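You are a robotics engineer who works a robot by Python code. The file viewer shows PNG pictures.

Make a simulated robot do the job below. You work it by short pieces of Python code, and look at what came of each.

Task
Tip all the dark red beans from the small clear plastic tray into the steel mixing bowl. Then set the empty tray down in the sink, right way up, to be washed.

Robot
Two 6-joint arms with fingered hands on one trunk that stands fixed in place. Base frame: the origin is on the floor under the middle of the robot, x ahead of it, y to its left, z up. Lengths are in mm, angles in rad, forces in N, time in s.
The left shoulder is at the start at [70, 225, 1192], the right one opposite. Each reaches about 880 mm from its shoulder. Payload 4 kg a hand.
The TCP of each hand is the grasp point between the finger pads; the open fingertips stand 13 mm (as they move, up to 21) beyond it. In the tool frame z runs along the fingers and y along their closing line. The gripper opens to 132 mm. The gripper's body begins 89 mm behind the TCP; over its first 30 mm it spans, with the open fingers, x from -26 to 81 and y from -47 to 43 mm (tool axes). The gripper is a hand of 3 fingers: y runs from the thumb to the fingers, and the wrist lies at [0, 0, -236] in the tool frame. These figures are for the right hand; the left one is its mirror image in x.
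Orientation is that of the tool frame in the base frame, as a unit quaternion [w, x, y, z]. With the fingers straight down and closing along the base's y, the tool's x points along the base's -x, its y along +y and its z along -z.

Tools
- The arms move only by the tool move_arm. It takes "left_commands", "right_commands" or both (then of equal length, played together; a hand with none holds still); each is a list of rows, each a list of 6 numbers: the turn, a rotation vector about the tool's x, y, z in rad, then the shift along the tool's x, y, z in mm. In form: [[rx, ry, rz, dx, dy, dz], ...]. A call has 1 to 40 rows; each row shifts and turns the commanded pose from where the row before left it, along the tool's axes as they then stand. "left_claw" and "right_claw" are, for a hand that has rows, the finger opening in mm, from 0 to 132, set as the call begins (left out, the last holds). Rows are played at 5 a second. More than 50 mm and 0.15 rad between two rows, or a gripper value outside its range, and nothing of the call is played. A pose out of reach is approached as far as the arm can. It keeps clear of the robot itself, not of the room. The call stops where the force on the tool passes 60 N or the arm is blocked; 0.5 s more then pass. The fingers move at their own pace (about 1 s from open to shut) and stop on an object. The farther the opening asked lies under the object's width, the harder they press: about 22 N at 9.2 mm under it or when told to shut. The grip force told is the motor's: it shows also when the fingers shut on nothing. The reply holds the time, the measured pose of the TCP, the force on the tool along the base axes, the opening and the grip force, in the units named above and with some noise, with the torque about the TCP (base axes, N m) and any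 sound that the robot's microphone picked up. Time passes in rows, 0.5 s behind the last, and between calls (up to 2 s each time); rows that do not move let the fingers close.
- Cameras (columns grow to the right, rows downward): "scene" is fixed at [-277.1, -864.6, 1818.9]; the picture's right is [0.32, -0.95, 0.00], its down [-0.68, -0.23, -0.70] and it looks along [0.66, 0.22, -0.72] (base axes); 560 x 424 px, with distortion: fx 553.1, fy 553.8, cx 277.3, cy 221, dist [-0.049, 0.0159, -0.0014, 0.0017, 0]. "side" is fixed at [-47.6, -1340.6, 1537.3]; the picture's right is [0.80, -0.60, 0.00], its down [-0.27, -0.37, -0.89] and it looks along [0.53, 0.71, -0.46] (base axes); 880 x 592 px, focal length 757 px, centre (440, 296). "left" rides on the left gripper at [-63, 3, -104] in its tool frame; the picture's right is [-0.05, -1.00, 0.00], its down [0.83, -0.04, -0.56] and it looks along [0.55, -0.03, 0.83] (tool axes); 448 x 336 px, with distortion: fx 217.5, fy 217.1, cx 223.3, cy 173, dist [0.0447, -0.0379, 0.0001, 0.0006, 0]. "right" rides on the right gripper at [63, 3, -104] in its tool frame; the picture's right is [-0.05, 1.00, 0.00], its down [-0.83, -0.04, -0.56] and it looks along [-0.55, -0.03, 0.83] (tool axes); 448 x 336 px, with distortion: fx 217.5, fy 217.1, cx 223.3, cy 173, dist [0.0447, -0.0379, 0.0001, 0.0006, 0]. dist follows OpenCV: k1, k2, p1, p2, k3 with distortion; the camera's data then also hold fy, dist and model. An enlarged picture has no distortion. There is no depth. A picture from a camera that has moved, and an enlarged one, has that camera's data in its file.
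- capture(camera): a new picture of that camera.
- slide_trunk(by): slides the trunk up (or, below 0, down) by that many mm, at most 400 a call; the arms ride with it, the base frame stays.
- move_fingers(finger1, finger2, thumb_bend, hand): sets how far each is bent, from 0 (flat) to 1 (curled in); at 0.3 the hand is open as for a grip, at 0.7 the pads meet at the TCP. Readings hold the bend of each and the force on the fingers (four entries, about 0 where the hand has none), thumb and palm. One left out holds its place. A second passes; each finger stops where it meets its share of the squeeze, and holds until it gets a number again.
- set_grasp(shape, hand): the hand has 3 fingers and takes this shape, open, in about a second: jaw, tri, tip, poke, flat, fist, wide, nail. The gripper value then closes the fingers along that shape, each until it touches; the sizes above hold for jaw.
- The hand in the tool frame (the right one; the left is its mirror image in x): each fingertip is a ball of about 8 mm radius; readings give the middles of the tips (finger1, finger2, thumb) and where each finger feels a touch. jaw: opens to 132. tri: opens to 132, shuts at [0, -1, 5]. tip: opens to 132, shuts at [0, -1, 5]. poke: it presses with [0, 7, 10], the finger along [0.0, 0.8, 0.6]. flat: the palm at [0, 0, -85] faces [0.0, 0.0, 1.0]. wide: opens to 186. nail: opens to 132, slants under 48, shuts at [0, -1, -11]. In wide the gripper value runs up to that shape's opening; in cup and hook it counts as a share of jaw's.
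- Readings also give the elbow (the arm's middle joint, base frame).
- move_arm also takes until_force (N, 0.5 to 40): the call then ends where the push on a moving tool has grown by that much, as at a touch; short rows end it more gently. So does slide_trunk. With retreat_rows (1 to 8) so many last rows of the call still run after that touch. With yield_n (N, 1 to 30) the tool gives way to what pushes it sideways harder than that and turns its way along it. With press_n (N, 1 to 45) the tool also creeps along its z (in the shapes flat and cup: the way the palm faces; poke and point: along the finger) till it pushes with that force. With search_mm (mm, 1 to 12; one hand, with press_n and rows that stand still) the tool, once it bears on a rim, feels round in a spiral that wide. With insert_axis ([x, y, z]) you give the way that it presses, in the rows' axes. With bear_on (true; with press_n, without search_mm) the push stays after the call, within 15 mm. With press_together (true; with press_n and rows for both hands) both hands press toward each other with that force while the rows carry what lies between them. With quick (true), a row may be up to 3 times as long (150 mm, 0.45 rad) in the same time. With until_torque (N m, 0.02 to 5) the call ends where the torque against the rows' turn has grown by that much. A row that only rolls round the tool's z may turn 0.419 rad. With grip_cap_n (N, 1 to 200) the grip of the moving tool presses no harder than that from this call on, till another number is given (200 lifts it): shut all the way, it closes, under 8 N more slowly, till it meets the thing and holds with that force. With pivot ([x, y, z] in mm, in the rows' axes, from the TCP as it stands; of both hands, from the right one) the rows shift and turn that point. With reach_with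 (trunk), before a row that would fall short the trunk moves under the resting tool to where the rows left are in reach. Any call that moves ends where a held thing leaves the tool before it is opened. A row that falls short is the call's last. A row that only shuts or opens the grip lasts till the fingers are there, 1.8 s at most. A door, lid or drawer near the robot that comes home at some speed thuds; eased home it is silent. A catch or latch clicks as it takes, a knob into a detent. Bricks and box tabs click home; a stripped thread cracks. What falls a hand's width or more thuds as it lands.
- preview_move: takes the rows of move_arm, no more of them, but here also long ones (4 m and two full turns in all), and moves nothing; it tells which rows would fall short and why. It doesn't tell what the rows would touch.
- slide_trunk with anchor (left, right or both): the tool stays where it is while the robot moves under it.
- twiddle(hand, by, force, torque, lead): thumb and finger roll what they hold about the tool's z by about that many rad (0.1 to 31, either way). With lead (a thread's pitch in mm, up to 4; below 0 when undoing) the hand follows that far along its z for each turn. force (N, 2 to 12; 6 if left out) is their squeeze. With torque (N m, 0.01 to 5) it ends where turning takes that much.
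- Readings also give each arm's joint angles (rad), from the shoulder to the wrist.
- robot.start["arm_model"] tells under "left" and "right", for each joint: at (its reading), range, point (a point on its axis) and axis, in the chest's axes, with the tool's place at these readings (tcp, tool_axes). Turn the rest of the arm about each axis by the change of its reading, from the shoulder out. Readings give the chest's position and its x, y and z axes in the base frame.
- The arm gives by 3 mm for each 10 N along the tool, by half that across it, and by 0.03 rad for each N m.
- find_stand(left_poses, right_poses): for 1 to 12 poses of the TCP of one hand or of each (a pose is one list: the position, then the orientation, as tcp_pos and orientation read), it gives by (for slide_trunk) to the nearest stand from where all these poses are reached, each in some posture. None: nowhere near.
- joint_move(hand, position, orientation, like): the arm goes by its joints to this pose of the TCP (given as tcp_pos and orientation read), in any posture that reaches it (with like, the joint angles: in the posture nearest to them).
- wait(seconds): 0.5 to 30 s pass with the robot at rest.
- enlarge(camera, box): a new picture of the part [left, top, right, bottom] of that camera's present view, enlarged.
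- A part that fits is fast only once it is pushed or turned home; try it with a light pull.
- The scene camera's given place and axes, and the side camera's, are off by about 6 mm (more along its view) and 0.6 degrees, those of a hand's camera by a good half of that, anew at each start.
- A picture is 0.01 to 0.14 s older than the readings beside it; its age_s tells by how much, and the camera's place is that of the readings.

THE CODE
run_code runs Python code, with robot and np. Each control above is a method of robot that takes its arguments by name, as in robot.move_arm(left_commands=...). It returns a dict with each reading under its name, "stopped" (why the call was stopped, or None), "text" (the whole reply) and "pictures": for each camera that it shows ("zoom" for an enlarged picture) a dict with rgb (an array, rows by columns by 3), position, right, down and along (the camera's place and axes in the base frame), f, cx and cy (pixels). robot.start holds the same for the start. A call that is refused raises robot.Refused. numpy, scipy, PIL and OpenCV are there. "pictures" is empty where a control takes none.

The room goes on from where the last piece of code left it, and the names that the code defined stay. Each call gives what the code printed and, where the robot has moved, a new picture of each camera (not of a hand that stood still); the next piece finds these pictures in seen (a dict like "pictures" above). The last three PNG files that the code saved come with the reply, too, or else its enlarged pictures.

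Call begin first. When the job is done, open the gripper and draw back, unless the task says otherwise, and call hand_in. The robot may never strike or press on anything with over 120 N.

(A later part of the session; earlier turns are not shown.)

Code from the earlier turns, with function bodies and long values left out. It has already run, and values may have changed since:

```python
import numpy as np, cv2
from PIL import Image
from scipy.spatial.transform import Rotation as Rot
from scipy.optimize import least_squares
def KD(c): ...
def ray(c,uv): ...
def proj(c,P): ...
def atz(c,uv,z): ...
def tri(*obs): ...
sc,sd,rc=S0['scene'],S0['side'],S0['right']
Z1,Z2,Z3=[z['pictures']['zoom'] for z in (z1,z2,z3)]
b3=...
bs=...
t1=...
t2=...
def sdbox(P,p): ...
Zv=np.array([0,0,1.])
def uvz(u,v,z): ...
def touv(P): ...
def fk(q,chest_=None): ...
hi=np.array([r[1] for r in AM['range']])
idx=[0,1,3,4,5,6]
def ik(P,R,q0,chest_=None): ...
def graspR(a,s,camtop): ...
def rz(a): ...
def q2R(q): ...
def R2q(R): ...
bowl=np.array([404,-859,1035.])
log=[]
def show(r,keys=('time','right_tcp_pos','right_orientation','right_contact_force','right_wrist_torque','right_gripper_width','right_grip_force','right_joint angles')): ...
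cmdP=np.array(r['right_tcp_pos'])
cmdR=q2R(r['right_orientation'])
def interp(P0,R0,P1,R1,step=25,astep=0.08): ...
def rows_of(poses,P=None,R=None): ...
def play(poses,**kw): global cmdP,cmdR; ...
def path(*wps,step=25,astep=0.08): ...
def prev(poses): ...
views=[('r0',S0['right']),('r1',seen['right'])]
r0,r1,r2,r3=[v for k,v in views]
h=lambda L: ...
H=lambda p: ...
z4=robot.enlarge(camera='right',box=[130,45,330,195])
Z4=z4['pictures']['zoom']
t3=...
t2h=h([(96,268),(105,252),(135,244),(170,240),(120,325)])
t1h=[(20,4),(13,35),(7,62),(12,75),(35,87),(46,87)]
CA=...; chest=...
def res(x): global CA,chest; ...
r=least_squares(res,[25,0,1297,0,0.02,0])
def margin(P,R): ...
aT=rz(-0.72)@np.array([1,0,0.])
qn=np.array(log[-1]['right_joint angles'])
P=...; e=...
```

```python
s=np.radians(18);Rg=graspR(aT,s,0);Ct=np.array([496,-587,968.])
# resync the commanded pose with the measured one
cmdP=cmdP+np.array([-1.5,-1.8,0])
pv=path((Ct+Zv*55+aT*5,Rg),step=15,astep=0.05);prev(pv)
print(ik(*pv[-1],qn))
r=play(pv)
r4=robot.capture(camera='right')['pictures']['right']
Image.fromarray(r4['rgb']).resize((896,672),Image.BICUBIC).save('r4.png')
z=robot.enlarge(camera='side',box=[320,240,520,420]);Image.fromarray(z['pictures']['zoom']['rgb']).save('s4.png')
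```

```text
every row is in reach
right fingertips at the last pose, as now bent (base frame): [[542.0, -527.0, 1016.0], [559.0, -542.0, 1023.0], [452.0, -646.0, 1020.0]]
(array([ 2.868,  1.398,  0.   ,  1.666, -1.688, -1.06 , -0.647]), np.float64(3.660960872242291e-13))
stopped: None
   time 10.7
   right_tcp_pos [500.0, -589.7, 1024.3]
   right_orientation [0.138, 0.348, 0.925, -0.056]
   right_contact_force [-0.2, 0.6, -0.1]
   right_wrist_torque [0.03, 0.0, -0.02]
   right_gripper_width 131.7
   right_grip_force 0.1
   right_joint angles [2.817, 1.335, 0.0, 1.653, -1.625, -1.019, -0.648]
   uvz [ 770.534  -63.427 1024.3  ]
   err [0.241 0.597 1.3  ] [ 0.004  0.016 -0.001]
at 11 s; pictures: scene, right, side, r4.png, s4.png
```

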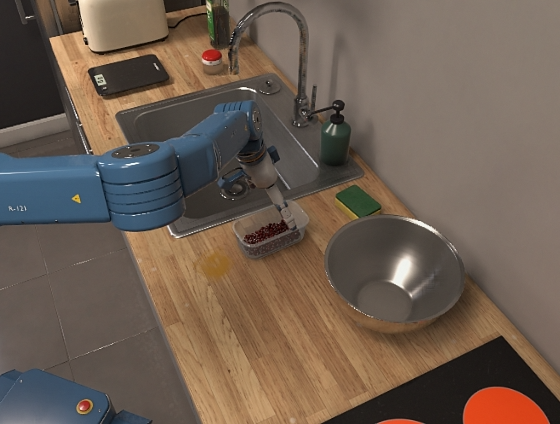

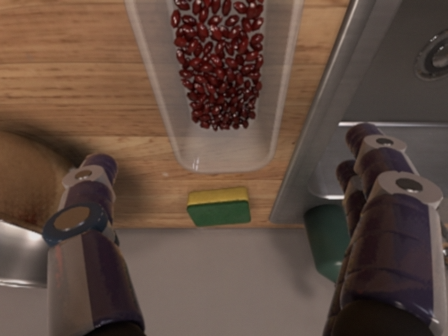

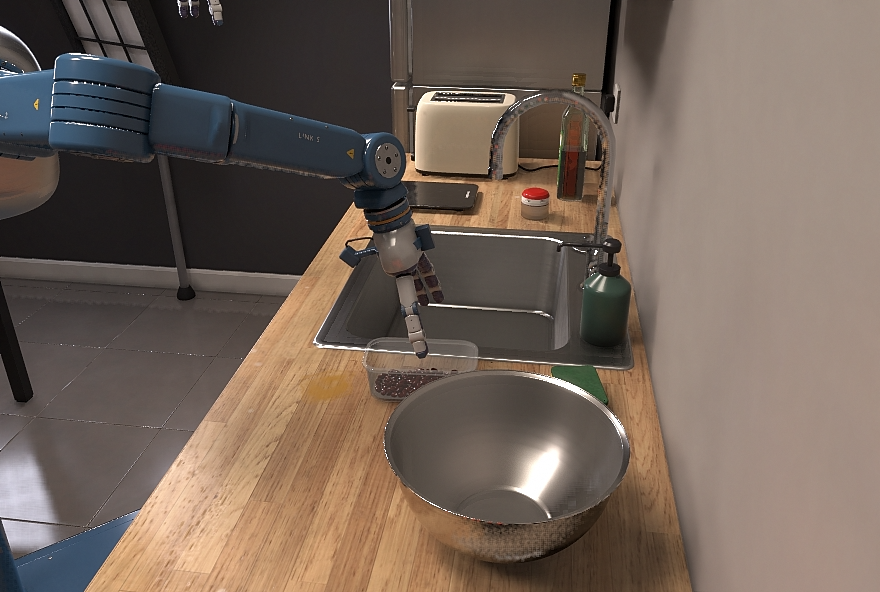

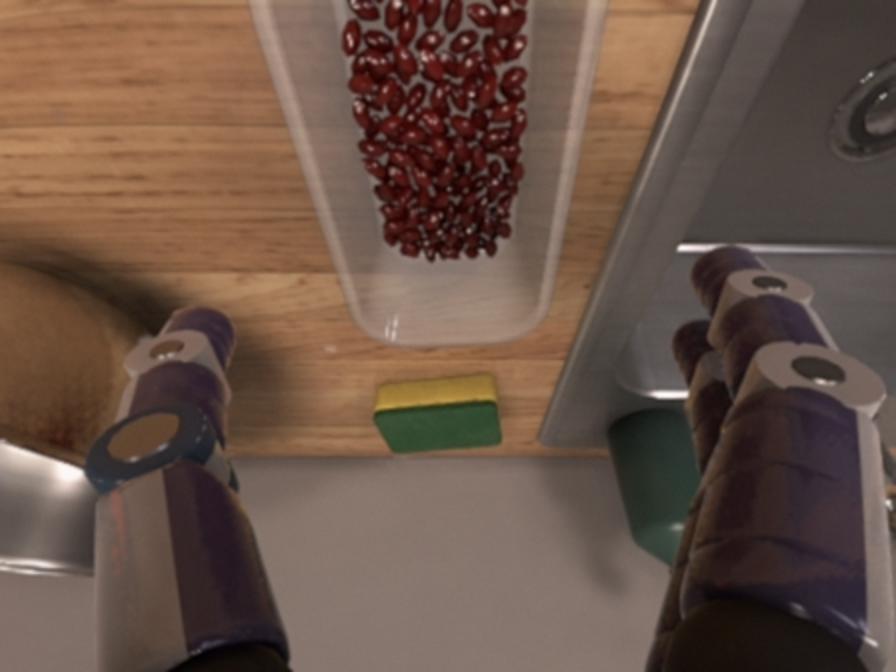

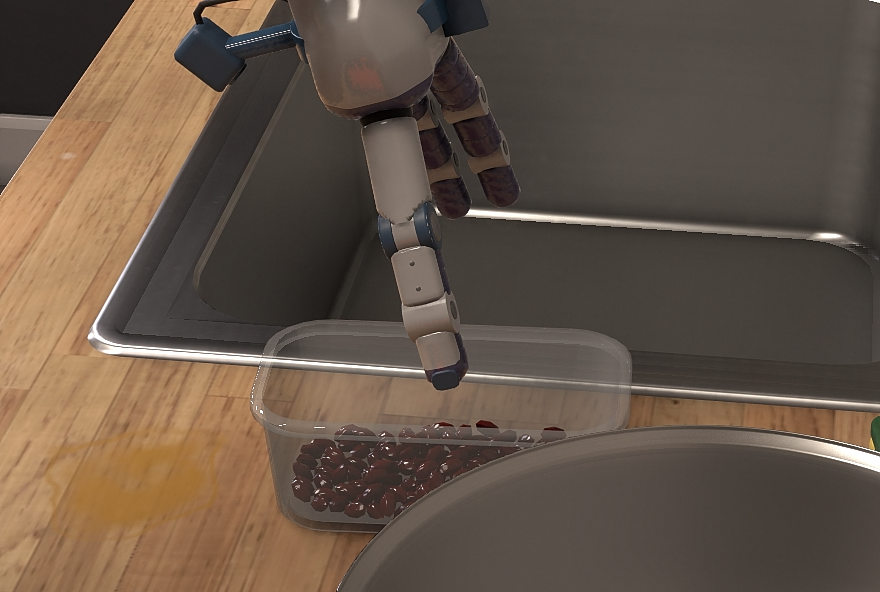

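```python
t4=h([(250,0),(280,100),(312,200),(345,300),(362,332),(395,345),(450,346),(510,340),(540,325),(552,295),(570,200),(588,100),(607,0)])
def res(p): return [sdbox(atz(c,u,p[2]),p) for c,us in ((r3,t3),(r4,t4)) for u in us]
r=least_squares(res,[500,-600,970,-0.7,150,90,20]);print('r3+r4',r.x,np.std(r.fun));tp=r.x
b_r3=h([(0,357),(60,368),(115,388),(268,535),(0,578),(50,598),(92,607)])
b_r4=h([(0,440),(80,464),(0,572),(80,574)])
b_r2=h([(0,447),(50,480),(87,535),(70,568),(20,577)])
def res(p): return [np.linalg.norm(atz(c,u,p[2])[:2]-p[:2])-p[3] for c,us in ((r3,b_r3),(r4,b_r4),(r2,b_r2)) for u in us]
r=least_squares(res,[404,-859,1035,130]);print('bowl hand',r.x,np.std(r.fun))
for zz in (1025,1035):
  for nm,L in (('scene',((Z3,b3),)),('side',((sd,bs),)),('hand',((r3,b_r3),(r4,b_r4),(r2,b_r2)))):
    r=least_squares(lambda p:[np.linalg.norm(atz(c,u,zz)[:2]-p[:2])-p[2] for c,us in L for u in us],[404,-859,130]);print(zz,nm,r.x,np.std(r.fun))
L=log[-1];Pm=np.array(L['right_tcp_pos']);Rm=q2R(L['right_orientation'])
tips=[Pm+Rm@np.array(t) for t in L['right_fingertips']]
print(proj(z['pictures']['zoom'],tips),proj(r4,tips)*2,proj(sc,tips))
print('speck',tri((r3,H((366,406))),(r4,H((330,349)))))
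```

```text
r3+r4 [ 496.125 -587.996  967.955   -0.72   160.628   89.084   24.624] 0.6577270955796932
bowl hand [ 408.629 -857.333 1033.923  129.151] 3.5330549362697212
1025 scene [ 415.604 -858.914  130.21 ] 0.5417978044666368
1025 side [ 408.528 -849.836  133.096] 1.09711642102028
1025 hand [ 404.009 -883.264  138.289] 10.354488237377508
1035 scene [ 406.878 -858.985  128.57 ] 0.5349732950263051
1035 side [ 399.624 -859.415  130.498] 1.0757009140708358
1035 hand [ 409.03  -854.249  128.12 ] 3.7211399064399573
[[476.282 200.126]
 [525.778 189.92 ]
 [468.082 359.684]] [[727.261 267.551]
 [696.717 342.61 ]
 [184.216 333.392]] [[251.745 185.988]
 [261.254 180.498]
 [291.649 225.956]]
speck (array([ 549.594, -752.195,  911.191]), [np.float64(0.0), np.float64(0.0)])
at 11 s; pictures: none, as the robot has not moved
```

```python
Ct=np.array([496.1,-588,968.]);bowl=np.array([408,-858,1033.])
Pg=Ct-Zv*13+aT*2
r=play(path((Pg,Rg),step=10),right_claw=120,until_force=6)
z=robot.enlarge(camera='side',box=[340,290,500,420]);Image.fromarray(z['pictures']['zoom']['rgb']).save('s5.png')
z=robot.enlarge(camera='scene',box=[215,170,335,275]);Image.fromarray(z['pictures']['zoom']['rgb']).save('s6.png')
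```

```text
stopped: None
   time 14.5
   right_tcp_pos [497.7, -588.8, 957.6]
   right_orientation [0.144, 0.347, 0.925, -0.056]
   right_contact_force [0.7, -0.1, 0.2]
   right_wrist_torque [-0.02, 0.02, -0.02]
   right_gripper_width 119.3
   right_grip_force 0.1
   right_joint angles [2.519, 1.21, 0.0, 1.62, -1.578, -0.719, -0.564]
   uvz [768.272 -64.417 957.6  ]
   err [0.096 0.519 2.6  ] [-0.     0.005  0.002]
at 15 s; pictures: scene, right, side, s5.png, s6.png
```

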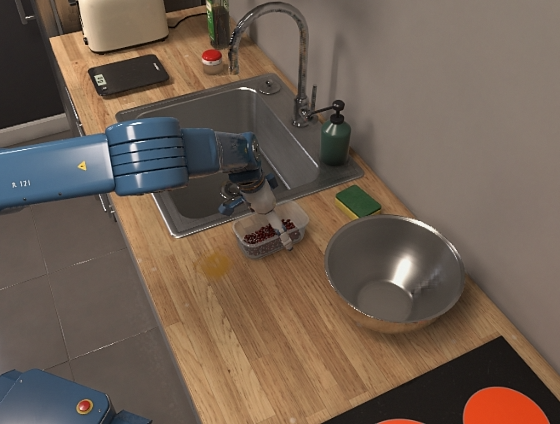

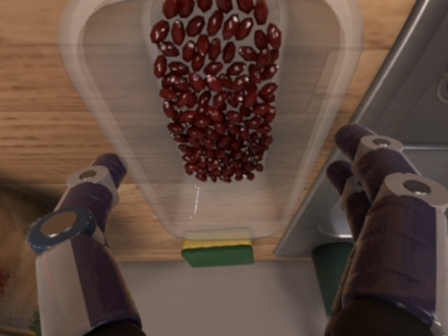

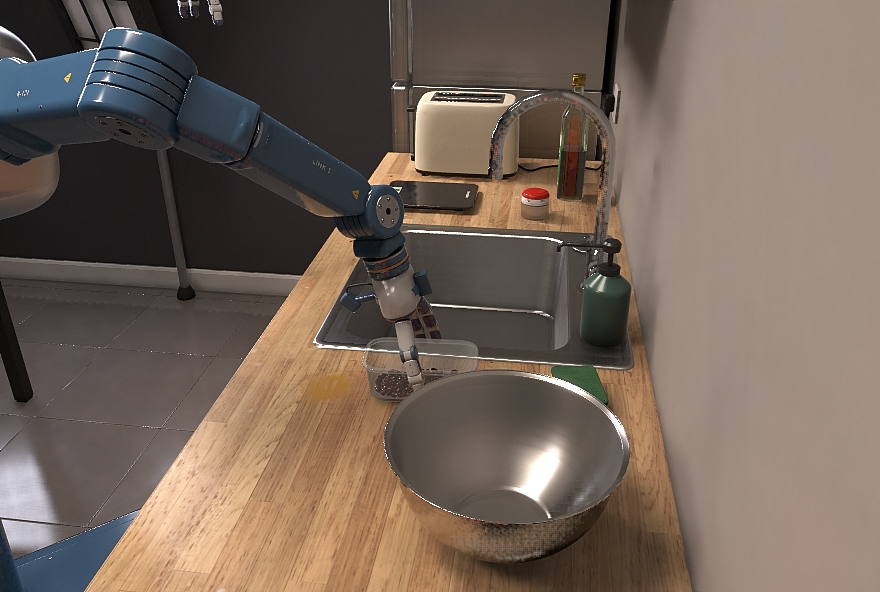

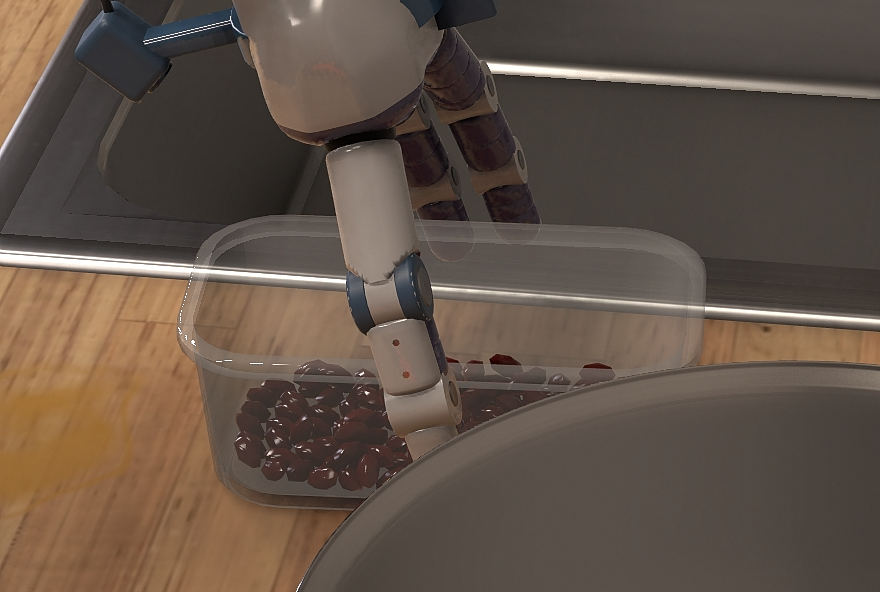

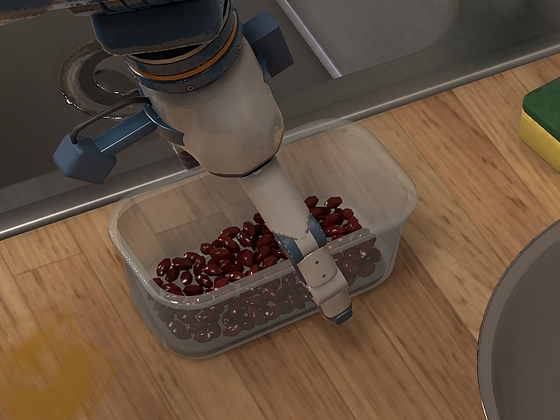

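```python
r=play([(cmdP-Zv*1.5,cmdR)]*2)
r=play([(cmdP,cmdR)]*8,right_claw=70,grip_cap_n=12)
print(r['text'])
z=robot.enlarge(camera='side',box=[340,290,500,420]);Image.fromarray(z['pictures']['zoom']['rgb']).save('s5.png')
z=robot.enlarge(camera='scene',box=[215,170,335,275]);Image.fromarray(z['pictures']['zoom']['rgb']).save('s6.png')
```

```text
stopped: None
   time 15.1
   right_tcp_pos [496.5, -588.0, 954.3]
   right_orientation [0.143, 0.347, 0.925, -0.056]
   right_contact_force [-1.1, -0.3, -0.2]
   right_wrist_torque [0.03, -0.02, 0.01]
   right_gripper_width 119.3
   right_grip_force 0.1
   right_joint angles [2.51, 1.208, 0.0, 1.62, -1.58, -0.712, -0.56]
   uvz [766.857 -64.7   954.3  ]
   err [-1.104  1.319  0.8  ] [0.001 0.007 0.002]
stopped: None
   time 17.9
   right_tcp_pos [496.7, -587.8, 954.2]
   right_orientation [0.143, 0.347, 0.925, -0.055]
   right_contact_force [0.4, 0.1, 0.5]
   right_wrist_torque [0.02, -0.05, -0.01]
   right_gripper_width 76.7
   right_grip_force 12.0
   right_joint angles [2.512, 1.21, 0.0, 1.62, -1.578, -0.71, -0.562]
   uvz [766.857 -64.417 954.2  ]
   err [-0.904  1.519  0.7  ] [0.002 0.007 0.002]
time: 17.9
left_tcp_pos: [546.8, 225.3, 1343.3]
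left_orientation: [-0.002, 0.0, 1.0, 0.0]
left_contact_force: [-0.1, -0.2, 0.2]
left_mean force: [0.07, -0.05, -0.11]
left_wrist_torque: [-0.02, 0.01, -0.01]
left_gripper_width: 132.0
left_grip_force: 0.1
left_shape: jaw
left_bend: [0.3, 0.3, 0.3]
left_finger forces: [0.0, 0.1, 0.0, 0.1, 0.0, 0.0]
left_fingertips: [[-11.8, 74.2, 5.3], [12.1, 73.2, 5.0], [0.4, -74.5, 3.9]]
left_joint angles: [2.826, 0.0, 0.0, 1.361, 0.0, -1.447, 1.571]
left_elbow: [198.5, 224.5, 1593.4]
right_tcp_pos: [496.7, -587.8, 954.2]
right_orientation: [0.143, 0.347, 0.925, -0.055]
right_contact_force: [0.4, 0.1, 0.5]
right_mean force: [0.0, -0.14, 0.16]
right_wrist_torque: [0.02, -0.05, -0.01]
right_gripper_width: 76.7
right_grip_force: 12.0
right_shape: jaw
right_bend: [0.48, 0.48, 0.46]
right_finger forces: [6.7, 7.9, 0.0, 0.0, 14.1, 0.0]
right_fingertips: [[12.1, 44.1, 4.9], [-12.4, 45.1, 4.6], [-0.3, -50.0, 3.3]]
right_touch: [[11.0, 39.1, 4.6], [-12.3, 41.7, 0.6], [0.7, -45.0, -17.1]]
right_joint angles: [2.512, 1.21, 0.0, 1.62, -1.578, -0.71, -0.562]
right_elbow: [162.7, -528.7, 1374.3]
right joints allow a turn about the tool's z of: [3.491, -2.443]
trunk travel left (down, up): [-830.0, 10.0]
chest position: [24.9, 1.3, 1295.9]
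chest axes: [[0.9998, 0.0, -0.0191], [0.0, 1.0, 0.0001], [0.0191, -0.0001, 0.9998]]
at 18 s; pictures: scene, right, side, s5.png, s6.png
```

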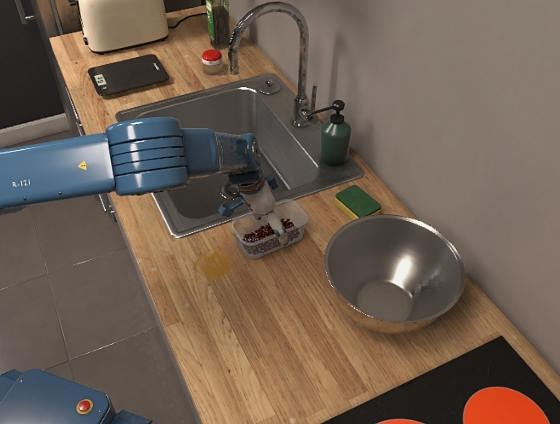

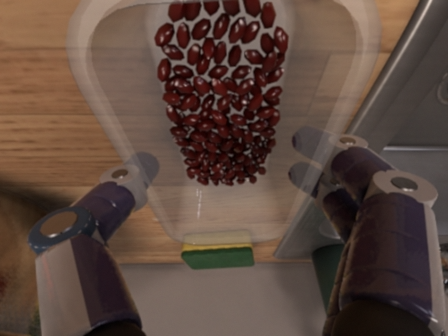

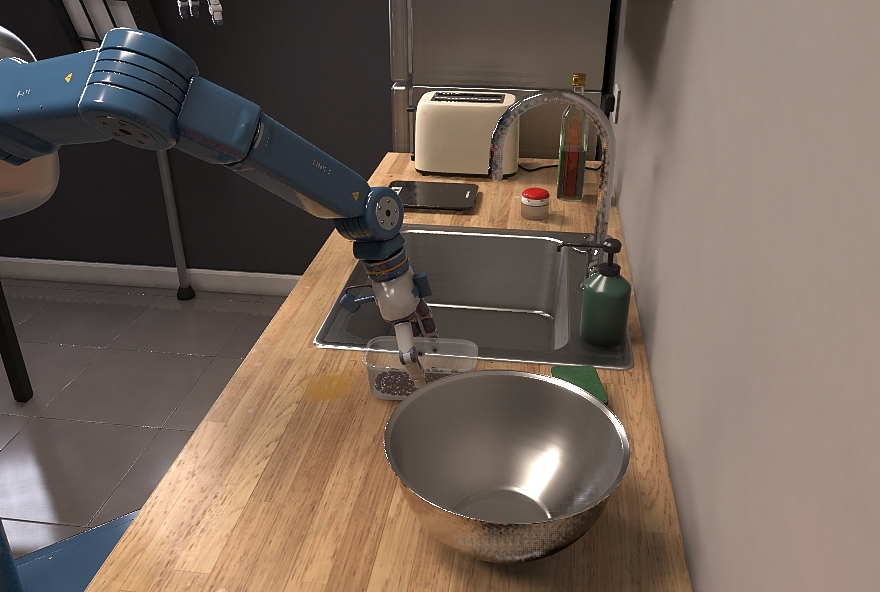

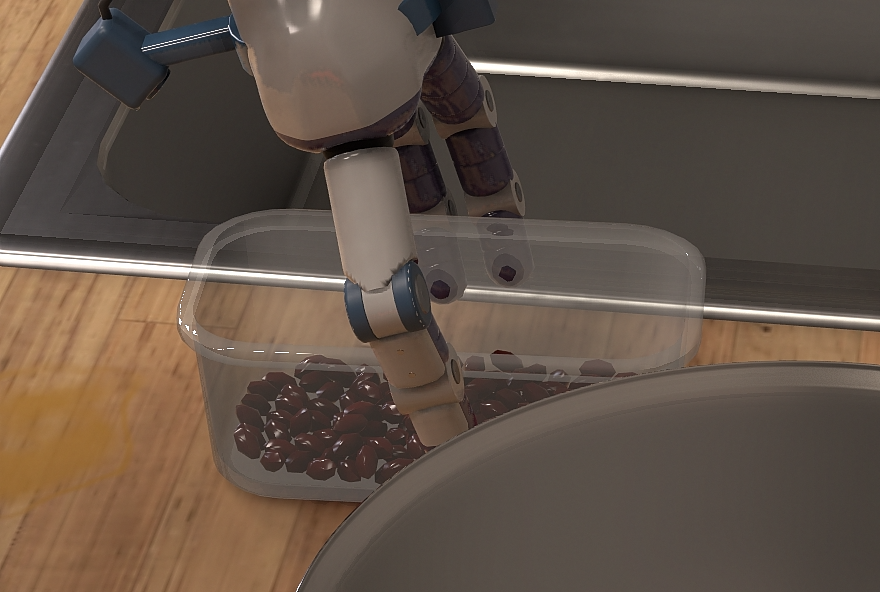

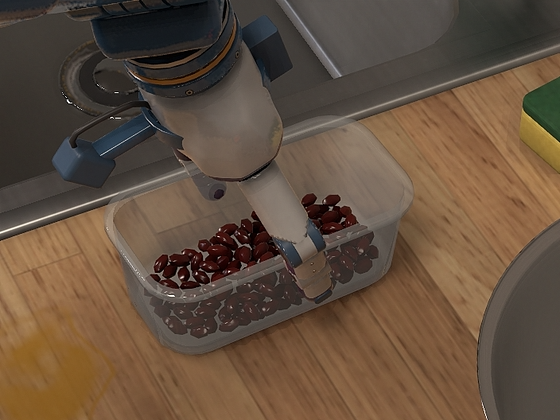

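```python
c_before=seen['right']
cmdP=cmdP+np.array([-0.9,1.5,0.7])
Pg=cmdP.copy()
r=play(path((Pg+Zv*30,Rg),step=4)+[(Pg+Zv*30,Rg)]*5)
for k in ('right_mean force','right_finger forces','right_touch','right_fingertips'):print(k,r.get(k))
r5=robot.capture(camera='right')['pictures']['right']
Image.fromarray(r5['rgb']).resize((896,672),Image.BICUBIC).save('r5.png')
z=robot.enlarge(camera='side',box=[340,290,500,420]);Z5=z['pictures']['zoom'];Image.fromarray(Z5['rgb']).save('s5.png')
z=robot.enlarge(camera='scene',box=[215,170,335,275]);Z6=z['pictures']['zoom'];Image.fromarray(Z6['rgb']).save('s6.png')
```

```text
stopped: None
   time 20.6
   right_tcp_pos [498.9, -588.7, 985.3]
   right_orientation [0.143, 0.348, 0.925, -0.056]
   right_contact_force [0.9, -0.3, -1.8]
   right_wrist_torque [0.02, 0.01, 0.02]
   right_gripper_width 76.7
   right_grip_force 11.7
   right_joint angles [2.665, 1.285, 0.0, 1.646, -1.62, -0.864, -0.599]
   uvz [769.049 -63.498 985.3  ]
   err [ 2.196 -0.881  1.1  ] [ 0.001  0.007 -0.   ]
right_mean force [0.12, 0.19, -1.58]
right_finger forces [6.8, 8.0, 0.1, 0.0, 14.3, 0.0]
right_touch [[10.3, 38.9, 5.0], [-12.2, 41.5, -0.3], [-0.2, -44.9, -17.3]]
right_fingertips [[12.1, 44.1, 4.9], [-12.4, 45.1, 4.6], [-0.3, -50.0, 3.3]]
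at 21 s; pictures: scene, right, side, r5.png, s5.png, s6.png
```

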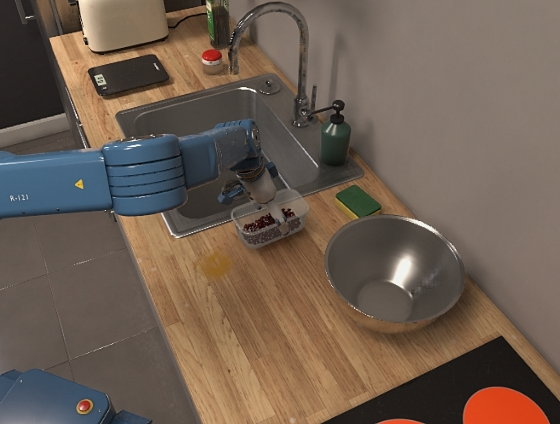

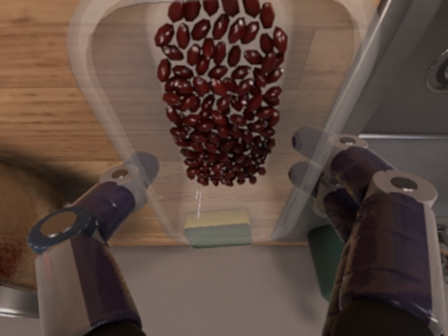

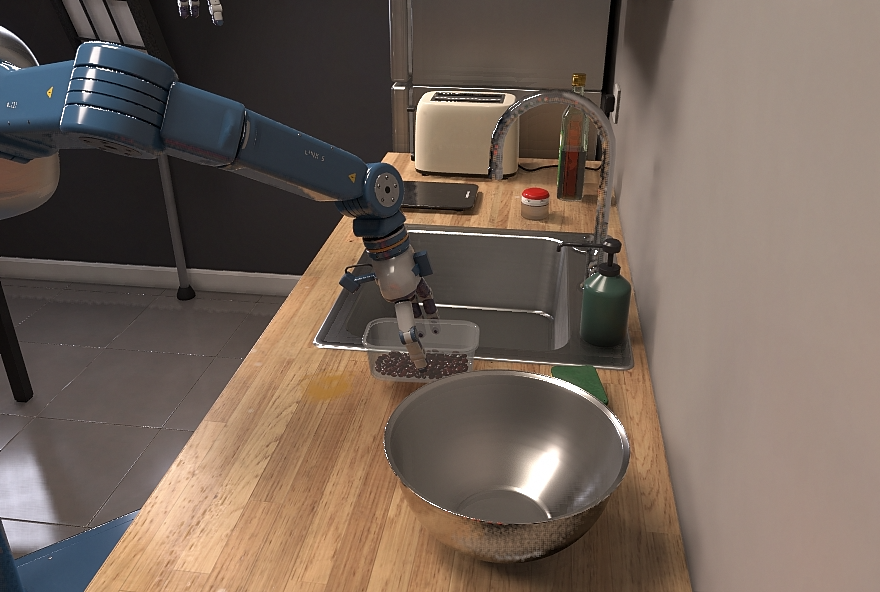

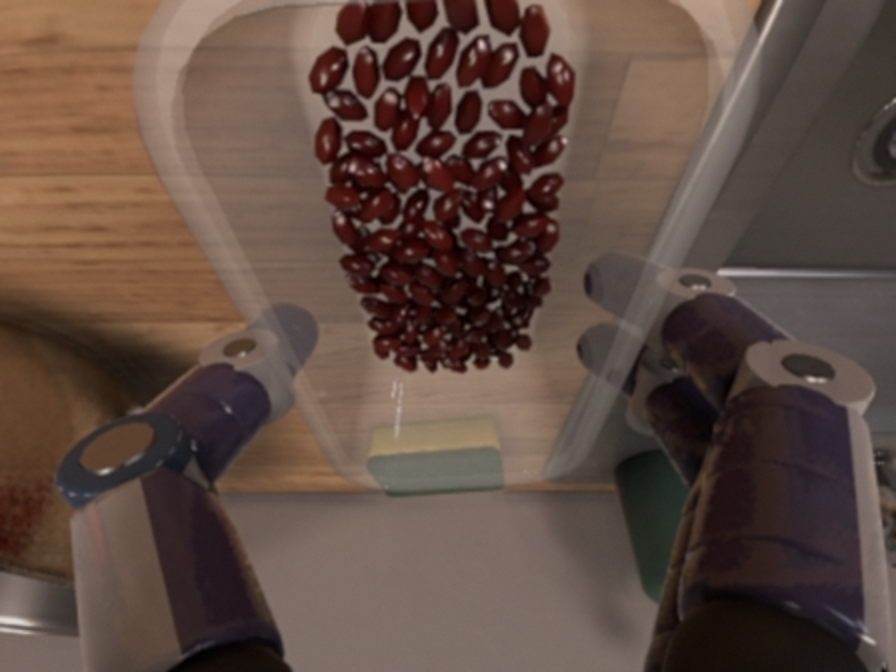

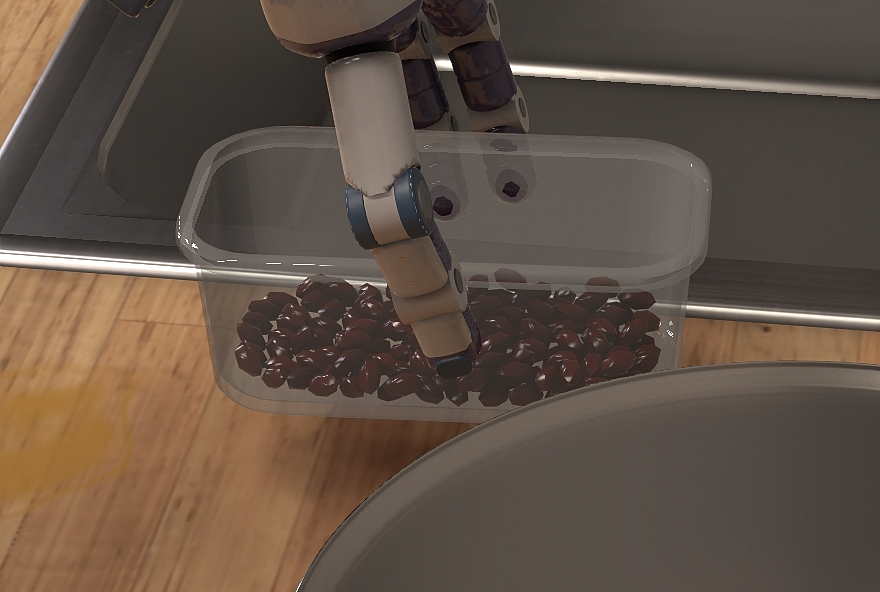

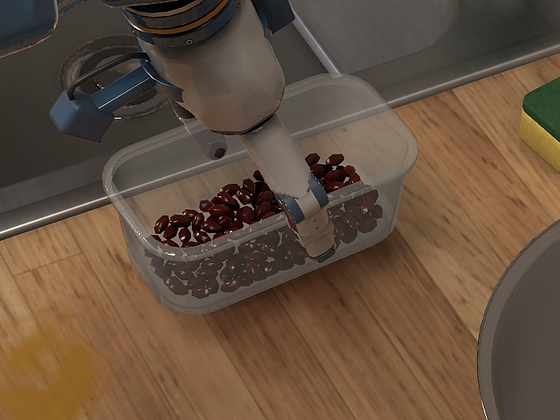

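```python
from scipy.interpolate import PchipInterpolator
phi=np.radians(40);bT=np.cross(Zv,aT)
lipT=Rg.T@(aT*74+bT*36.5+Zv*14)     # lip in tool frame
def rr(L,W,rad,n=6):
    o=[]
    for k,(sx,sy) in enumerate(((1,1),(-1,1),(-1,-1),(1,-1))):
        for a in np.linspace(0,np.pi/2,n)+k*np.pi/2: o.append((sx*(L/2-rad)+rad*np.cos(a),sy*(W/2-rad)+rad*np.sin(a)))
    o=np.array(o+[o[0]]);return np.vstack([np.linspace(o[i],o[i+1],6 if np.linalg.norm(o[i]-o[i+1])>20 else 1,endpoint=False) for i in range(len(o)-1)])
trayT=np.array([Rg.T@(aT*x+bT*y+Zv*z) for z,L_,W_ in((15,161,89),(-14,146,74),(-43,140,68)) for x,y in rr(L_,W_,22)])
handS=[((0,0,z),46) for z in range(-240,-100,15)]+[((x,y,z),13) for x in(-12,12) for y,z in((45,5),(55,-20),(62,-45),(50,-70),(35,-90))]+[((0,y,z),14) for y,z in((-50,4),(-58,-20),(-62,-45),(-50,-70),(-35,-90))]+[((65,3,-108),25),((-40,0,-115),25)]
def bowl_d(P):  # distance to the bowl's wall (profile)
    prof=np.array([(0,912),(55,912),(85,930),(108,965),(121,1000),(129,1033)],float)
    prof=np.vstack([np.linspace(prof[i],prof[i+1],12) for i in range(5)])
    P=np.atleast_2d(P);q=np.stack([np.linalg.norm(P[:,:2]-bowl[:2],axis=1),P[:,2]],1)
    return np.linalg.norm(q[:,None]-prof[None],axis=2).min(1)
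def pose_of(th,az,lip):
    Y=rz(np.radians(az)-phi+0.72);d=np.array([np.cos(np.radians(az)),np.sin(np.radians(az)),0])
    R=Rot.from_rotvec(np.cross(Zv,d)*np.radians(th)).as_matrix()@Y@Rg
    return np.array(lip)-R@lipT,R
def check(poses,q,every=1,lab=None):
    for i,(P,R) in enumerate(poses):
        q,e=ik(P,R,q)
        if i%every==0 or i==len(poses)-1 or e>.5:
            pts=fk(q)[2]
            dt=bowl_d(P+trayT@R.T).min();dh=min(bowl_d(P+R@np.array(c))[0]-r_ for c,r_ in handS)
            da=bowl_d(np.linspace(pts[3],pts[5],12)).min()-50
            print(i,'' if lab is None else round(lab[i]),P.round(),q[idx].round(2),'e%.1f'%e,'tray %.0f hand %.0f arm %.0f'%(dt,dh,da),'wrist',touv(pts[5]).round(),'elbow',touv(pts[3]).round())
    return q
KT=[10,20,30,45,60,80,100,120,135]
KV=np.array([(12,490,-775,1118),(22,425,-825,1100),(30,408,-842,1075),(38,402,-848,1040),(44,400,-850,1022),(50,400,-850,1020),(55,400,-850,1035),(60,400,-850,1062),(65,400,-848,1090)],float)
PI=PchipInterpolator(KT,KV)
def pour(th): v=PI(th);return pose_of(th,v[0],v[1:])
qn=np.array(log[-1]['right_joint angles'])
carry=path((np.array([525,-600,1050.]),Rg),(np.array([530,-620,1105.]),Rg),pour(10),step=12,astep=0.03)
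q=check(carry,qn,2)
ths=np.arange(10,136,5);q=check([pour(t) for t in ths],q,1,ths)
```

```text
0  [ 501. -590.  994.] [ 2.7   1.3   1.65 -1.63 -0.89 -0.61] e0.0 tray 98 hand 92 arm 215 wrist [ 698.  -68. 1218.] elbow [ 492. -266. 1358.]
2  [ 509. -593. 1012.] [ 2.71  1.26  1.62 -1.56 -0.9  -0.64] e0.0 tray 96 hand 90 arm 227 wrist [ 706.  -64. 1237.] elbow [ 493. -259. 1372.]
4  [ 517. -597. 1031.] [ 2.71  1.21  1.59 -1.48 -0.9  -0.69] e0.0 tray 98 hand 90 arm 240 wrist [ 715.  -61. 1256.] elbow [ 494. -251. 1386.]
6  [ 525. -600. 1050.] [ 2.71  1.15  1.55 -1.4  -0.9  -0.73] e0.0 tray 104 hand 93 arm 253 wrist [ 723.  -58. 1275.] elbow [ 494. -241. 1400.]
8  [ 527. -608. 1072.] [ 2.75  1.15  1.52 -1.37 -0.95 -0.78] e0.0 tray 105 hand 92 arm 267 wrist [ 730.  -62. 1297.] elbow [ 491. -243. 1405.]
10  [ 529. -616. 1094.] [ 2.78  1.13  1.49 -1.32 -0.99 -0.83] e0.0 tray 101 hand 95 arm 282 wrist [ 737.  -66. 1319.] elbow [ 488. -242. 1412.]
12  [ 523. -629. 1106.] [ 2.82  1.15  1.45 -1.32 -1.04 -0.9 ] e0.0 tray 91 hand 91 arm 286 wrist [ 743.  -79. 1331.] elbow [ 485. -250. 1408.]
14  [ 508. -647. 1107.] [ 2.89  1.23  1.42 -1.38 -1.11 -0.98] e0.0 tray 71 hand 77 arm 279 wrist [ 749. -100. 1334.] elbow [ 482. -265. 1392.]
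16  [ 494. -665. 1109.] [ 2.96  1.3   1.39 -1.43 -1.19 -1.06] e0.0 tray 52 hand 67 arm 273 wrist [ 754. -122. 1336.] elbow [ 479. -278. 1375.]
17  [ 486. -674. 1110.] [ 2.97  1.31  1.36 -1.43 -1.22 -1.11] e1.3 tray 44 hand 64 arm 271 wrist [ 759. -131. 1337.] elbow [ 479. -280. 1371.]
18  [ 479. -683. 1110.] [ 2.97  1.31  1.33 -1.43 -1.23 -1.16] e3.0 tray 38 hand 63 arm 269 wrist [ 763. -141. 1339.] elbow [ 479. -281. 1370.]
19  [ 472. -692. 1111.] [ 2.97  1.32  1.29 -1.42 -1.25 -1.21] e4.4 tray 35 hand 63 arm 268 wrist [ 768. -150. 1340.] elbow [ 479. -281. 1369.]
20  [ 465. -701. 1112.] [ 2.97  1.32  1.26 -1.41 -1.27 -1.26] e5.6 tray 34 hand 65 arm 266 wrist [ 773. -160. 1341.] elbow [ 479. -281. 1367.]
21  [ 457. -710. 1113.] [ 2.97  1.33  1.22 -1.4  -1.28 -1.31] e6.6 tray 33 hand 68 arm 265 wrist [ 777. -171. 1343.] elbow [ 479. -282. 1366.]
22  [ 450. -719. 1113.] [ 2.97  1.33  1.19 -1.4  -1.3  -1.36] e7.3 tray 33 hand 72 arm 265 wrist [ 781. -181. 1344.] elbow [ 479. -282. 1364.]
23  [ 443. -728. 1114.] [ 2.97  1.34  1.16 -1.39 -1.31 -1.41] e7.7 tray 32 hand 74 arm 265 wrist [ 784. -192. 1345.] elbow [ 479. -283. 1363.]
24  [ 435. -737. 1115.] [ 2.97  1.34  1.12 -1.39 -1.32 -1.46] e8.0 tray 31 hand 68 arm 265 wrist [ 787. -202. 1346.] elbow [ 479. -283. 1362.]
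25  [ 428. -746. 1116.] [ 2.97  1.35  1.09 -1.39 -1.33 -1.51] e7.9 tray 31 hand 64 arm 265 wrist [ 790. -213. 1347.] elbow [ 479. -284. 1360.]
26  [ 421. -755. 1117.] [ 2.97  1.35  1.05 -1.38 -1.34 -1.56] e7.7 tray 32 hand 62 arm 265 wrist [ 792. -224. 1348.] elbow [ 479. -284. 1359.]
27  [ 414. -764. 1117.] [ 2.97  1.35  1.02 -1.38 -1.35 -1.61] e7.2 tray 35 hand 60 arm 266 wrist [ 794. -235. 1349.] elbow [ 479. -284. 1357.]
28  [ 406. -773. 1118.] [ 2.97  1.36  0.98 -1.38 -1.36 -1.66] e6.5 tray 42 hand 60 arm 267 wrist [ 796. -246. 1350.] elbow [ 479. -285. 1356.]
0 10 [ 406. -773. 1118.] [ 2.97  1.36  0.98 -1.38 -1.36 -1.66] e6.5 tray 42 hand 60 arm 267 wrist [ 796. -246. 1350.] elbow [ 479. -285. 1356.]
1 15 [ 367. -810. 1117.] [ 2.97  1.38  0.86 -1.43 -1.4  -1.89] e3.5 tray 46 hand 64 arm 266 wrist [ 798. -288. 1349.] elbow [ 479. -287. 1349.]
2 20 [ 343. -837. 1114.] [ 2.87  1.36  0.77 -1.39 -1.37 -2.05] e0.0 tray 44 hand 63 arm 262 wrist [ 801. -308. 1345.] elbow [ 483. -281. 1351.]
3 25 [ 335. -853. 1109.] [ 2.63  1.29  0.67 -1.23 -1.31 -2.19] e0.0 tray 40 hand 57 arm 256 wrist [ 810. -309. 1336.] elbow [ 495. -260. 1358.]
4 30 [ 332. -863. 1103.] [ 2.49  1.25  0.63 -1.17 -1.26 -2.26] e0.0 tray 35 hand 51 arm 246 wrist [ 816. -302. 1326.] elbow [ 504. -246. 1357.]
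5 35 [ 333. -869. 1097.] [ 2.42  1.22  0.64 -1.19 -1.23 -2.28] e0.0 tray 30 hand 45 arm 234 wrist [ 821. -288. 1313.] elbow [ 509. -238. 1356.]
6 40 [ 335. -872. 1091.] [ 2.37  1.2   0.67 -1.24 -1.19 -2.26] e0.0 tray 26 hand 40 arm 219 wrist [ 823. -272. 1299.] elbow [ 512. -231. 1355.]
7 45 [ 337. -874. 1087.] [ 2.34  1.19  0.72 -1.32 -1.17 -2.22] e0.0 tray 24 hand 37 arm 204 wrist [ 824. -255. 1285.] elbow [ 515. -226. 1356.]
8 50 [ 341. -874. 1084.] [ 2.31  1.17  0.77 -1.41 -1.16 -2.17] e0.0 tray 24 hand 36 arm 190 wrist [ 824. -237. 1272.] elbow [ 517. -221. 1356.]
9 55 [ 345. -874. 1083.] [ 2.29  1.15  0.82 -1.5  -1.15 -2.11] e0.0 tray 26 hand 36 arm 175 wrist [ 822. -220. 1258.] elbow [ 519. -215. 1357.]
10 60 [ 349. -872. 1084.] [ 2.27  1.13  0.87 -1.59 -1.16 -2.05] e0.0 tray 30 hand 38 arm 162 wrist [ 819. -203. 1245.] elbow [ 521. -210. 1358.]
11 65 [ 353. -870. 1088.] [ 2.25  1.11  0.92 -1.67 -1.18 -1.99] e0.0 tray 37 hand 42 arm 152 wrist [ 816. -185. 1233.] elbow [ 523. -203. 1359.]
12 70 [ 358. -866. 1091.] [ 2.22  1.09  0.96 -1.75 -1.2  -1.93] e0.0 tray 43 hand 45 arm 142 wrist [ 812. -169. 1220.] elbow [ 526. -196. 1359.]
13 75 [ 363. -863. 1094.] [ 2.19  1.06  1.   -1.82 -1.23 -1.88] e0.0 tray 49 hand 46 arm 132 wrist [ 807. -154. 1206.] elbow [ 529. -188. 1359.]
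14 80 [ 367. -859. 1097.] [ 2.15  1.04  1.03 -1.88 -1.26 -1.82] e0.0 tray 55 hand 44 arm 123 wrist [ 802. -141. 1191.] elbow [ 532. -179. 1357.]
15 85 [ 372. -854. 1100.] [ 2.11  1.01  1.05 -1.94 -1.29 -1.77] e0.0 tray 61 hand 42 arm 116 wrist [ 796. -129. 1175.] elbow [ 535. -170. 1354.]
16 90 [ 376. -849. 1105.] [ 2.07  0.99  1.08 -2.   -1.33 -1.73] e0.0 tray 68 hand 41 arm 111 wrist [ 790. -118. 1161.] elbow [ 538. -161. 1351.]
17 95 [ 380. -844. 1111.] [ 2.03  0.97  1.09 -2.05 -1.38 -1.69] e0.0 tray 74 hand 41 arm 107 wrist [ 784. -109. 1147.] elbow [ 540. -153. 1347.]
18 100 [ 384. -839. 1116.] [ 2.    0.94  1.11 -2.1  -1.43 -1.65] e0.0 tray 79 hand 35 arm 103 wrist [ 778. -102. 1132.] elbow [ 542. -145. 1342.]
19 105 [ 388. -833. 1121.] [ 1.95  0.92  1.12 -2.14 -1.48 -1.62] e0.0 tray 84 hand 30 arm 100 wrist [ 772.  -97. 1117.] elbow [ 544. -138. 1336.]
20 110 [ 391. -827. 1127.] [ 1.91  0.91  1.12 -2.19 -1.53 -1.59] e0.0 tray 87 hand 26 arm 97 wrist [ 766.  -94. 1103.] elbow [ 546. -131. 1330.]
21 115 [ 394. -822. 1133.] [ 1.87  0.89  1.13 -2.23 -1.58 -1.57] e0.0 tray 90 hand 22 arm 95 wrist [ 761.  -92. 1088.] elbow [ 547. -126. 1323.]
22 120 [ 397. -816. 1138.] [ 1.83  0.88  1.13 -2.28 -1.63 -1.55] e0.0 tray 93 hand 19 arm 92 wrist [ 755.  -93. 1074.] elbow [ 548. -122. 1315.]
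23 125 [ 399. -810. 1144.] [ 1.8   0.88  1.13 -2.34 -1.69 -1.53] e0.0 tray 97 hand 16 arm 90 wrist [ 749.  -97. 1061.] elbow [ 549. -120. 1308.]
24 130 [ 401. -804. 1150.] [ 1.76  0.88  1.13 -2.39 -1.74 -1.51] e0.0 tray 101 hand 14 arm 87 wrist [ 742. -102. 1049.] elbow [ 549. -120. 1301.]
25 135 [ 402. -797. 1157.] [ 1.73  0.88  1.14 -2.46 -1.8  -1.5 ] e0.0 tray 106 hand 13 arm 84 wrist [ 736. -109. 1037.] elbow [ 549. -121. 1295.]
at 21 s; pictures: none, as the robot has not moved
```

```python
KV=np.array([(12,510,-805,1118),(22,445,-835,1100),(30,415,-845,1076),(38,402,-848,1042),(44,400,-850,1024),(50,400,-850,1022),(55,400,-850,1037),(60,400,-850,1066),(65,400,-848,1096)],float)
PI=PchipInterpolator(KT,KV)
carry=path((np.array([525,-600,1050.]),Rg),(np.array([532,-635,1103.]),Rg),(np.array([495,-725,1108.]),rz(0.05)@Rg),step=10,astep=0.03)
c2=interp(*carry[-1],*pour(10),10,0.03)+[pour(t) for t in np.arange(11,26,1.)]
q=check(carry+c2,qn,4)
print(len(carry),len(c2));prev(carry)
```

```text
0  [ 500. -589.  992.] [ 2.7   1.31  1.65 -1.64 -0.89 -0.61] e0.0 tray 98 hand 92 arm 215 wrist [ 698.  -68. 1217.] elbow [ 492. -267. 1357.]
4  [ 514. -595. 1025.] [ 2.71  1.22  1.6  -1.51 -0.9  -0.67] e0.0 tray 97 hand 90 arm 236 wrist [ 712.  -62. 1250.] elbow [ 493. -253. 1382.]
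8  [ 526. -605. 1058.] [ 2.72  1.15  1.54 -1.39 -0.92 -0.76] e0.0 tray 103 hand 90 arm 257 wrist [ 727.  -61. 1282.] elbow [ 493. -242. 1401.]
12  [ 530. -625. 1088.] [ 2.75  1.13  1.45 -1.3  -0.96 -0.86] e0.0 tray 94 hand 85 arm 272 wrist [ 744.  -72. 1313.] elbow [ 491. -239. 1410.]
16  [ 525. -653. 1104.] [ 2.78  1.15  1.36 -1.26 -1.01 -0.98] e0.0 tray 74 hand 75 arm 273 wrist [ 760.  -96. 1329.] elbow [ 489. -245. 1407.]
20  [ 510. -689. 1106.] [ 2.8   1.21  1.26 -1.26 -1.05 -1.12] e0.0 tray 44 hand 58 arm 261 wrist [ 775. -134. 1331.] elbow [ 488. -257. 1392.]
24  [ 495. -725. 1108.] [ 2.79  1.24  1.14 -1.21 -1.07 -1.28] e0.0 tray 32 hand 60 arm 254 wrist [ 790. -171. 1333.] elbow [ 488. -260. 1383.]
28  [ 470. -753. 1112.] [ 2.75  1.23  1.02 -1.15 -1.13 -1.48] e0.0 tray 33 hand 66 arm 257 wrist [ 802. -202. 1339.] elbow [ 491. -258. 1382.]
32  [ 445. -782. 1115.] [ 2.66  1.21  0.87 -1.04 -1.18 -1.68] e0.0 tray 32 hand 58 arm 262 wrist [ 813. -232. 1345.] elbow [ 497. -248. 1381.]
36  [ 418. -808. 1118.] [ 2.54  1.19  0.71 -0.93 -1.23 -1.9 ] e0.0 tray 52 hand 67 arm 268 wrist [ 821. -261. 1349.] elbow [ 504. -237. 1376.]
40  [ 389. -828. 1117.] [ 2.49  1.2   0.62 -0.92 -1.27 -2.05] e0.0 tray 54 hand 75 arm 268 wrist [ 821. -285. 1348.] elbow [ 507. -236. 1368.]
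44  [ 367. -844. 1115.] [ 2.41  1.2   0.54 -0.9  -1.28 -2.18] e0.0 tray 51 hand 76 arm 265 wrist [ 822. -299. 1346.] elbow [ 511. -232. 1361.]
48  [ 353. -854. 1112.] [ 2.36  1.19  0.51 -0.91 -1.28 -2.26] e0.0 tray 47 hand 70 arm 260 wrist [ 823. -304. 1340.] elbow [ 513. -229. 1357.]
50  [ 348. -859. 1110.] [ 2.35  1.2   0.51 -0.93 -1.28 -2.29] e0.0 tray 45 hand 66 arm 257 wrist [ 823. -304. 1337.] elbow [ 513. -229. 1355.]
25 26
every row is in reach
right fingertips at the last pose, as now bent (base frame): [[516.0, -685.0, 1100.0], [534.0, -698.0, 1108.0], [466.0, -765.0, 1105.0]]
at 21 s; pictures: scene, side
```

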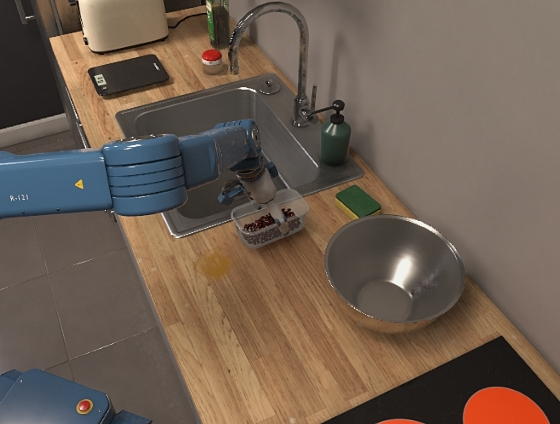

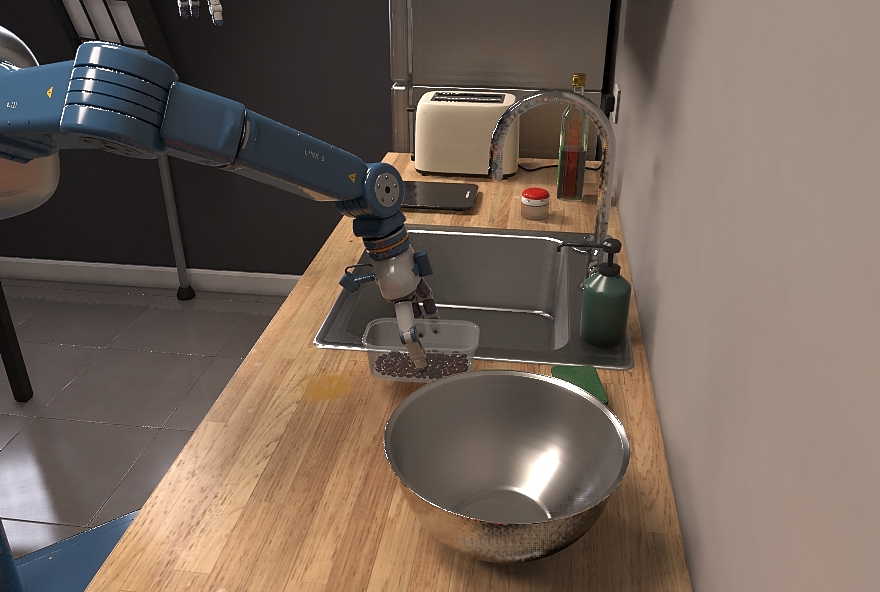

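```python
def fing(r):
    for k in ('right_mean force','right_finger forces','right_touch'):print('  ',k,r.get(k))
def pics(sbox=(370,230,650,480),cbox=(290,170,480,340)):
    global ZS,ZC,RC
    RC=robot.capture(camera='right')['pictures']['right']
    Image.fromarray(RC['rgb']).resize((896,672),Image.BICUBIC).save('hand.png')
    ZS=robot.enlarge(camera='side',box=list(sbox))['pictures']['zoom'];Image.fromarray(ZS['rgb']).save('side.png')
    ZC=robot.enlarge(camera='scene',box=list(cbox))['pictures']['zoom'];Image.fromarray(ZC['rgb']).save('scene.png')
r=play([(cmdP,cmdR)]*4,right_claw=60,grip_cap_n=16);fing(r)
r=play(carry);fing(r)
if r['stopped'] is None:
    prev(c2);r=play(c2);fing(r)
pics()
```

```text
stopped: None
   time 21.6
   right_tcp_pos [498.9, -588.7, 985.3]
   right_orientation [0.143, 0.348, 0.925, -0.056]
   right_contact_force [-0.3, -0.1, -2.0]
   right_wrist_torque [0.0, 0.0, -0.04]
   right_gripper_width 76.8
   right_grip_force 16.1
   right_joint angles [2.665, 1.285, 0.0, 1.646, -1.62, -0.862, -0.599]
   uvz [769.049 -63.498 985.3  ]
   err [ 2.196 -0.881  1.1  ] [ 0.001  0.007 -0.   ]
   right_mean force [-0.01, 0.02, -1.24]
   right_finger forces [8.4, 9.9, 0.0, 0.0, 17.8, 0.0]
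   right_touch [[11.2, 39.1, 5.5], [-11.9, 41.2, -0.2], [0.1, -45.2, -16.6]]
stopped: None
   time 27.2
   right_tcp_pos [495.6, -727.4, 1109.0]
   right_orientation [0.143, 0.326, 0.933, -0.049]
   right_contact_force [0.5, 0.2, -1.3]
   right_wrist_torque [0.01, -0.01, -0.03]
   right_gripper_width 76.8
   right_grip_force 16.1
   right_joint angles [2.758, 1.211, 0.0, 1.121, -1.161, -1.061, -1.299]
   uvz [ 864.792 -163.907 1109.   ]
   err [ 0.6 -2.4  1. ] [ 0.008  0.007 -0.002]
   right_mean force None
   right_finger forces [8.4, 9.9, 0.0, 0.0, 17.7, 0.0]
   right_touch [[10.9, 39.2, 4.6], [-11.8, 41.5, -0.4], [-0.3, -45.5, -16.5]]
right hand would fall short: row 22 (row 22: the arm is stretched; short by 7.0 mm and 0.017 rad; no clear posture reaches the last pose from here; it does with the tool turned by [-0.506, 0.105, 0.017] rad about the base axes; with reach_with the robot looks for a place from which the rows are in reach)
right fingertips at the last pose, as now bent (base frame): [[344.0, -816.0, 1093.0], [368.0, -820.0, 1092.0], [339.0, -906.0, 1119.0]]
stopped: None
   time 32.1
   right_tcp_pos [362.7, -851.7, 1113.8]
   right_orientation [-0.006, 0.126, 0.986, -0.105]
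   right_contact_force [-0.1, -0.1, -1.7]
   right_wrist_torque [-0.02, -0.04, 0.0]
   right_gripper_width 76.8
   right_grip_force 15.8
   right_joint angles [2.079, 1.134, 0.0, 0.264, -0.576, -1.37, -2.367]
   uvz [ 858.71  -345.775 1113.8  ]
  !! right hand out of reach, approached as far as the arm can: row 23 (row 23: the arm is stretched; short by 6.0 mm and 0.017 rad)
   err [15.198  6.969  4.267] [ 0.054 -0.056 -0.054]
   right_mean force None
   right_finger forces [8.4, 10.0, 0.0, 0.0, 17.5, 0.0]
   right_touch [[10.1, 39.5, 4.9], [-12.1, 40.9, -0.4], [-0.3, -44.9, -16.8]]
at 32 s; pictures: scene, right, side, hand.png, side.png, scene.png
```

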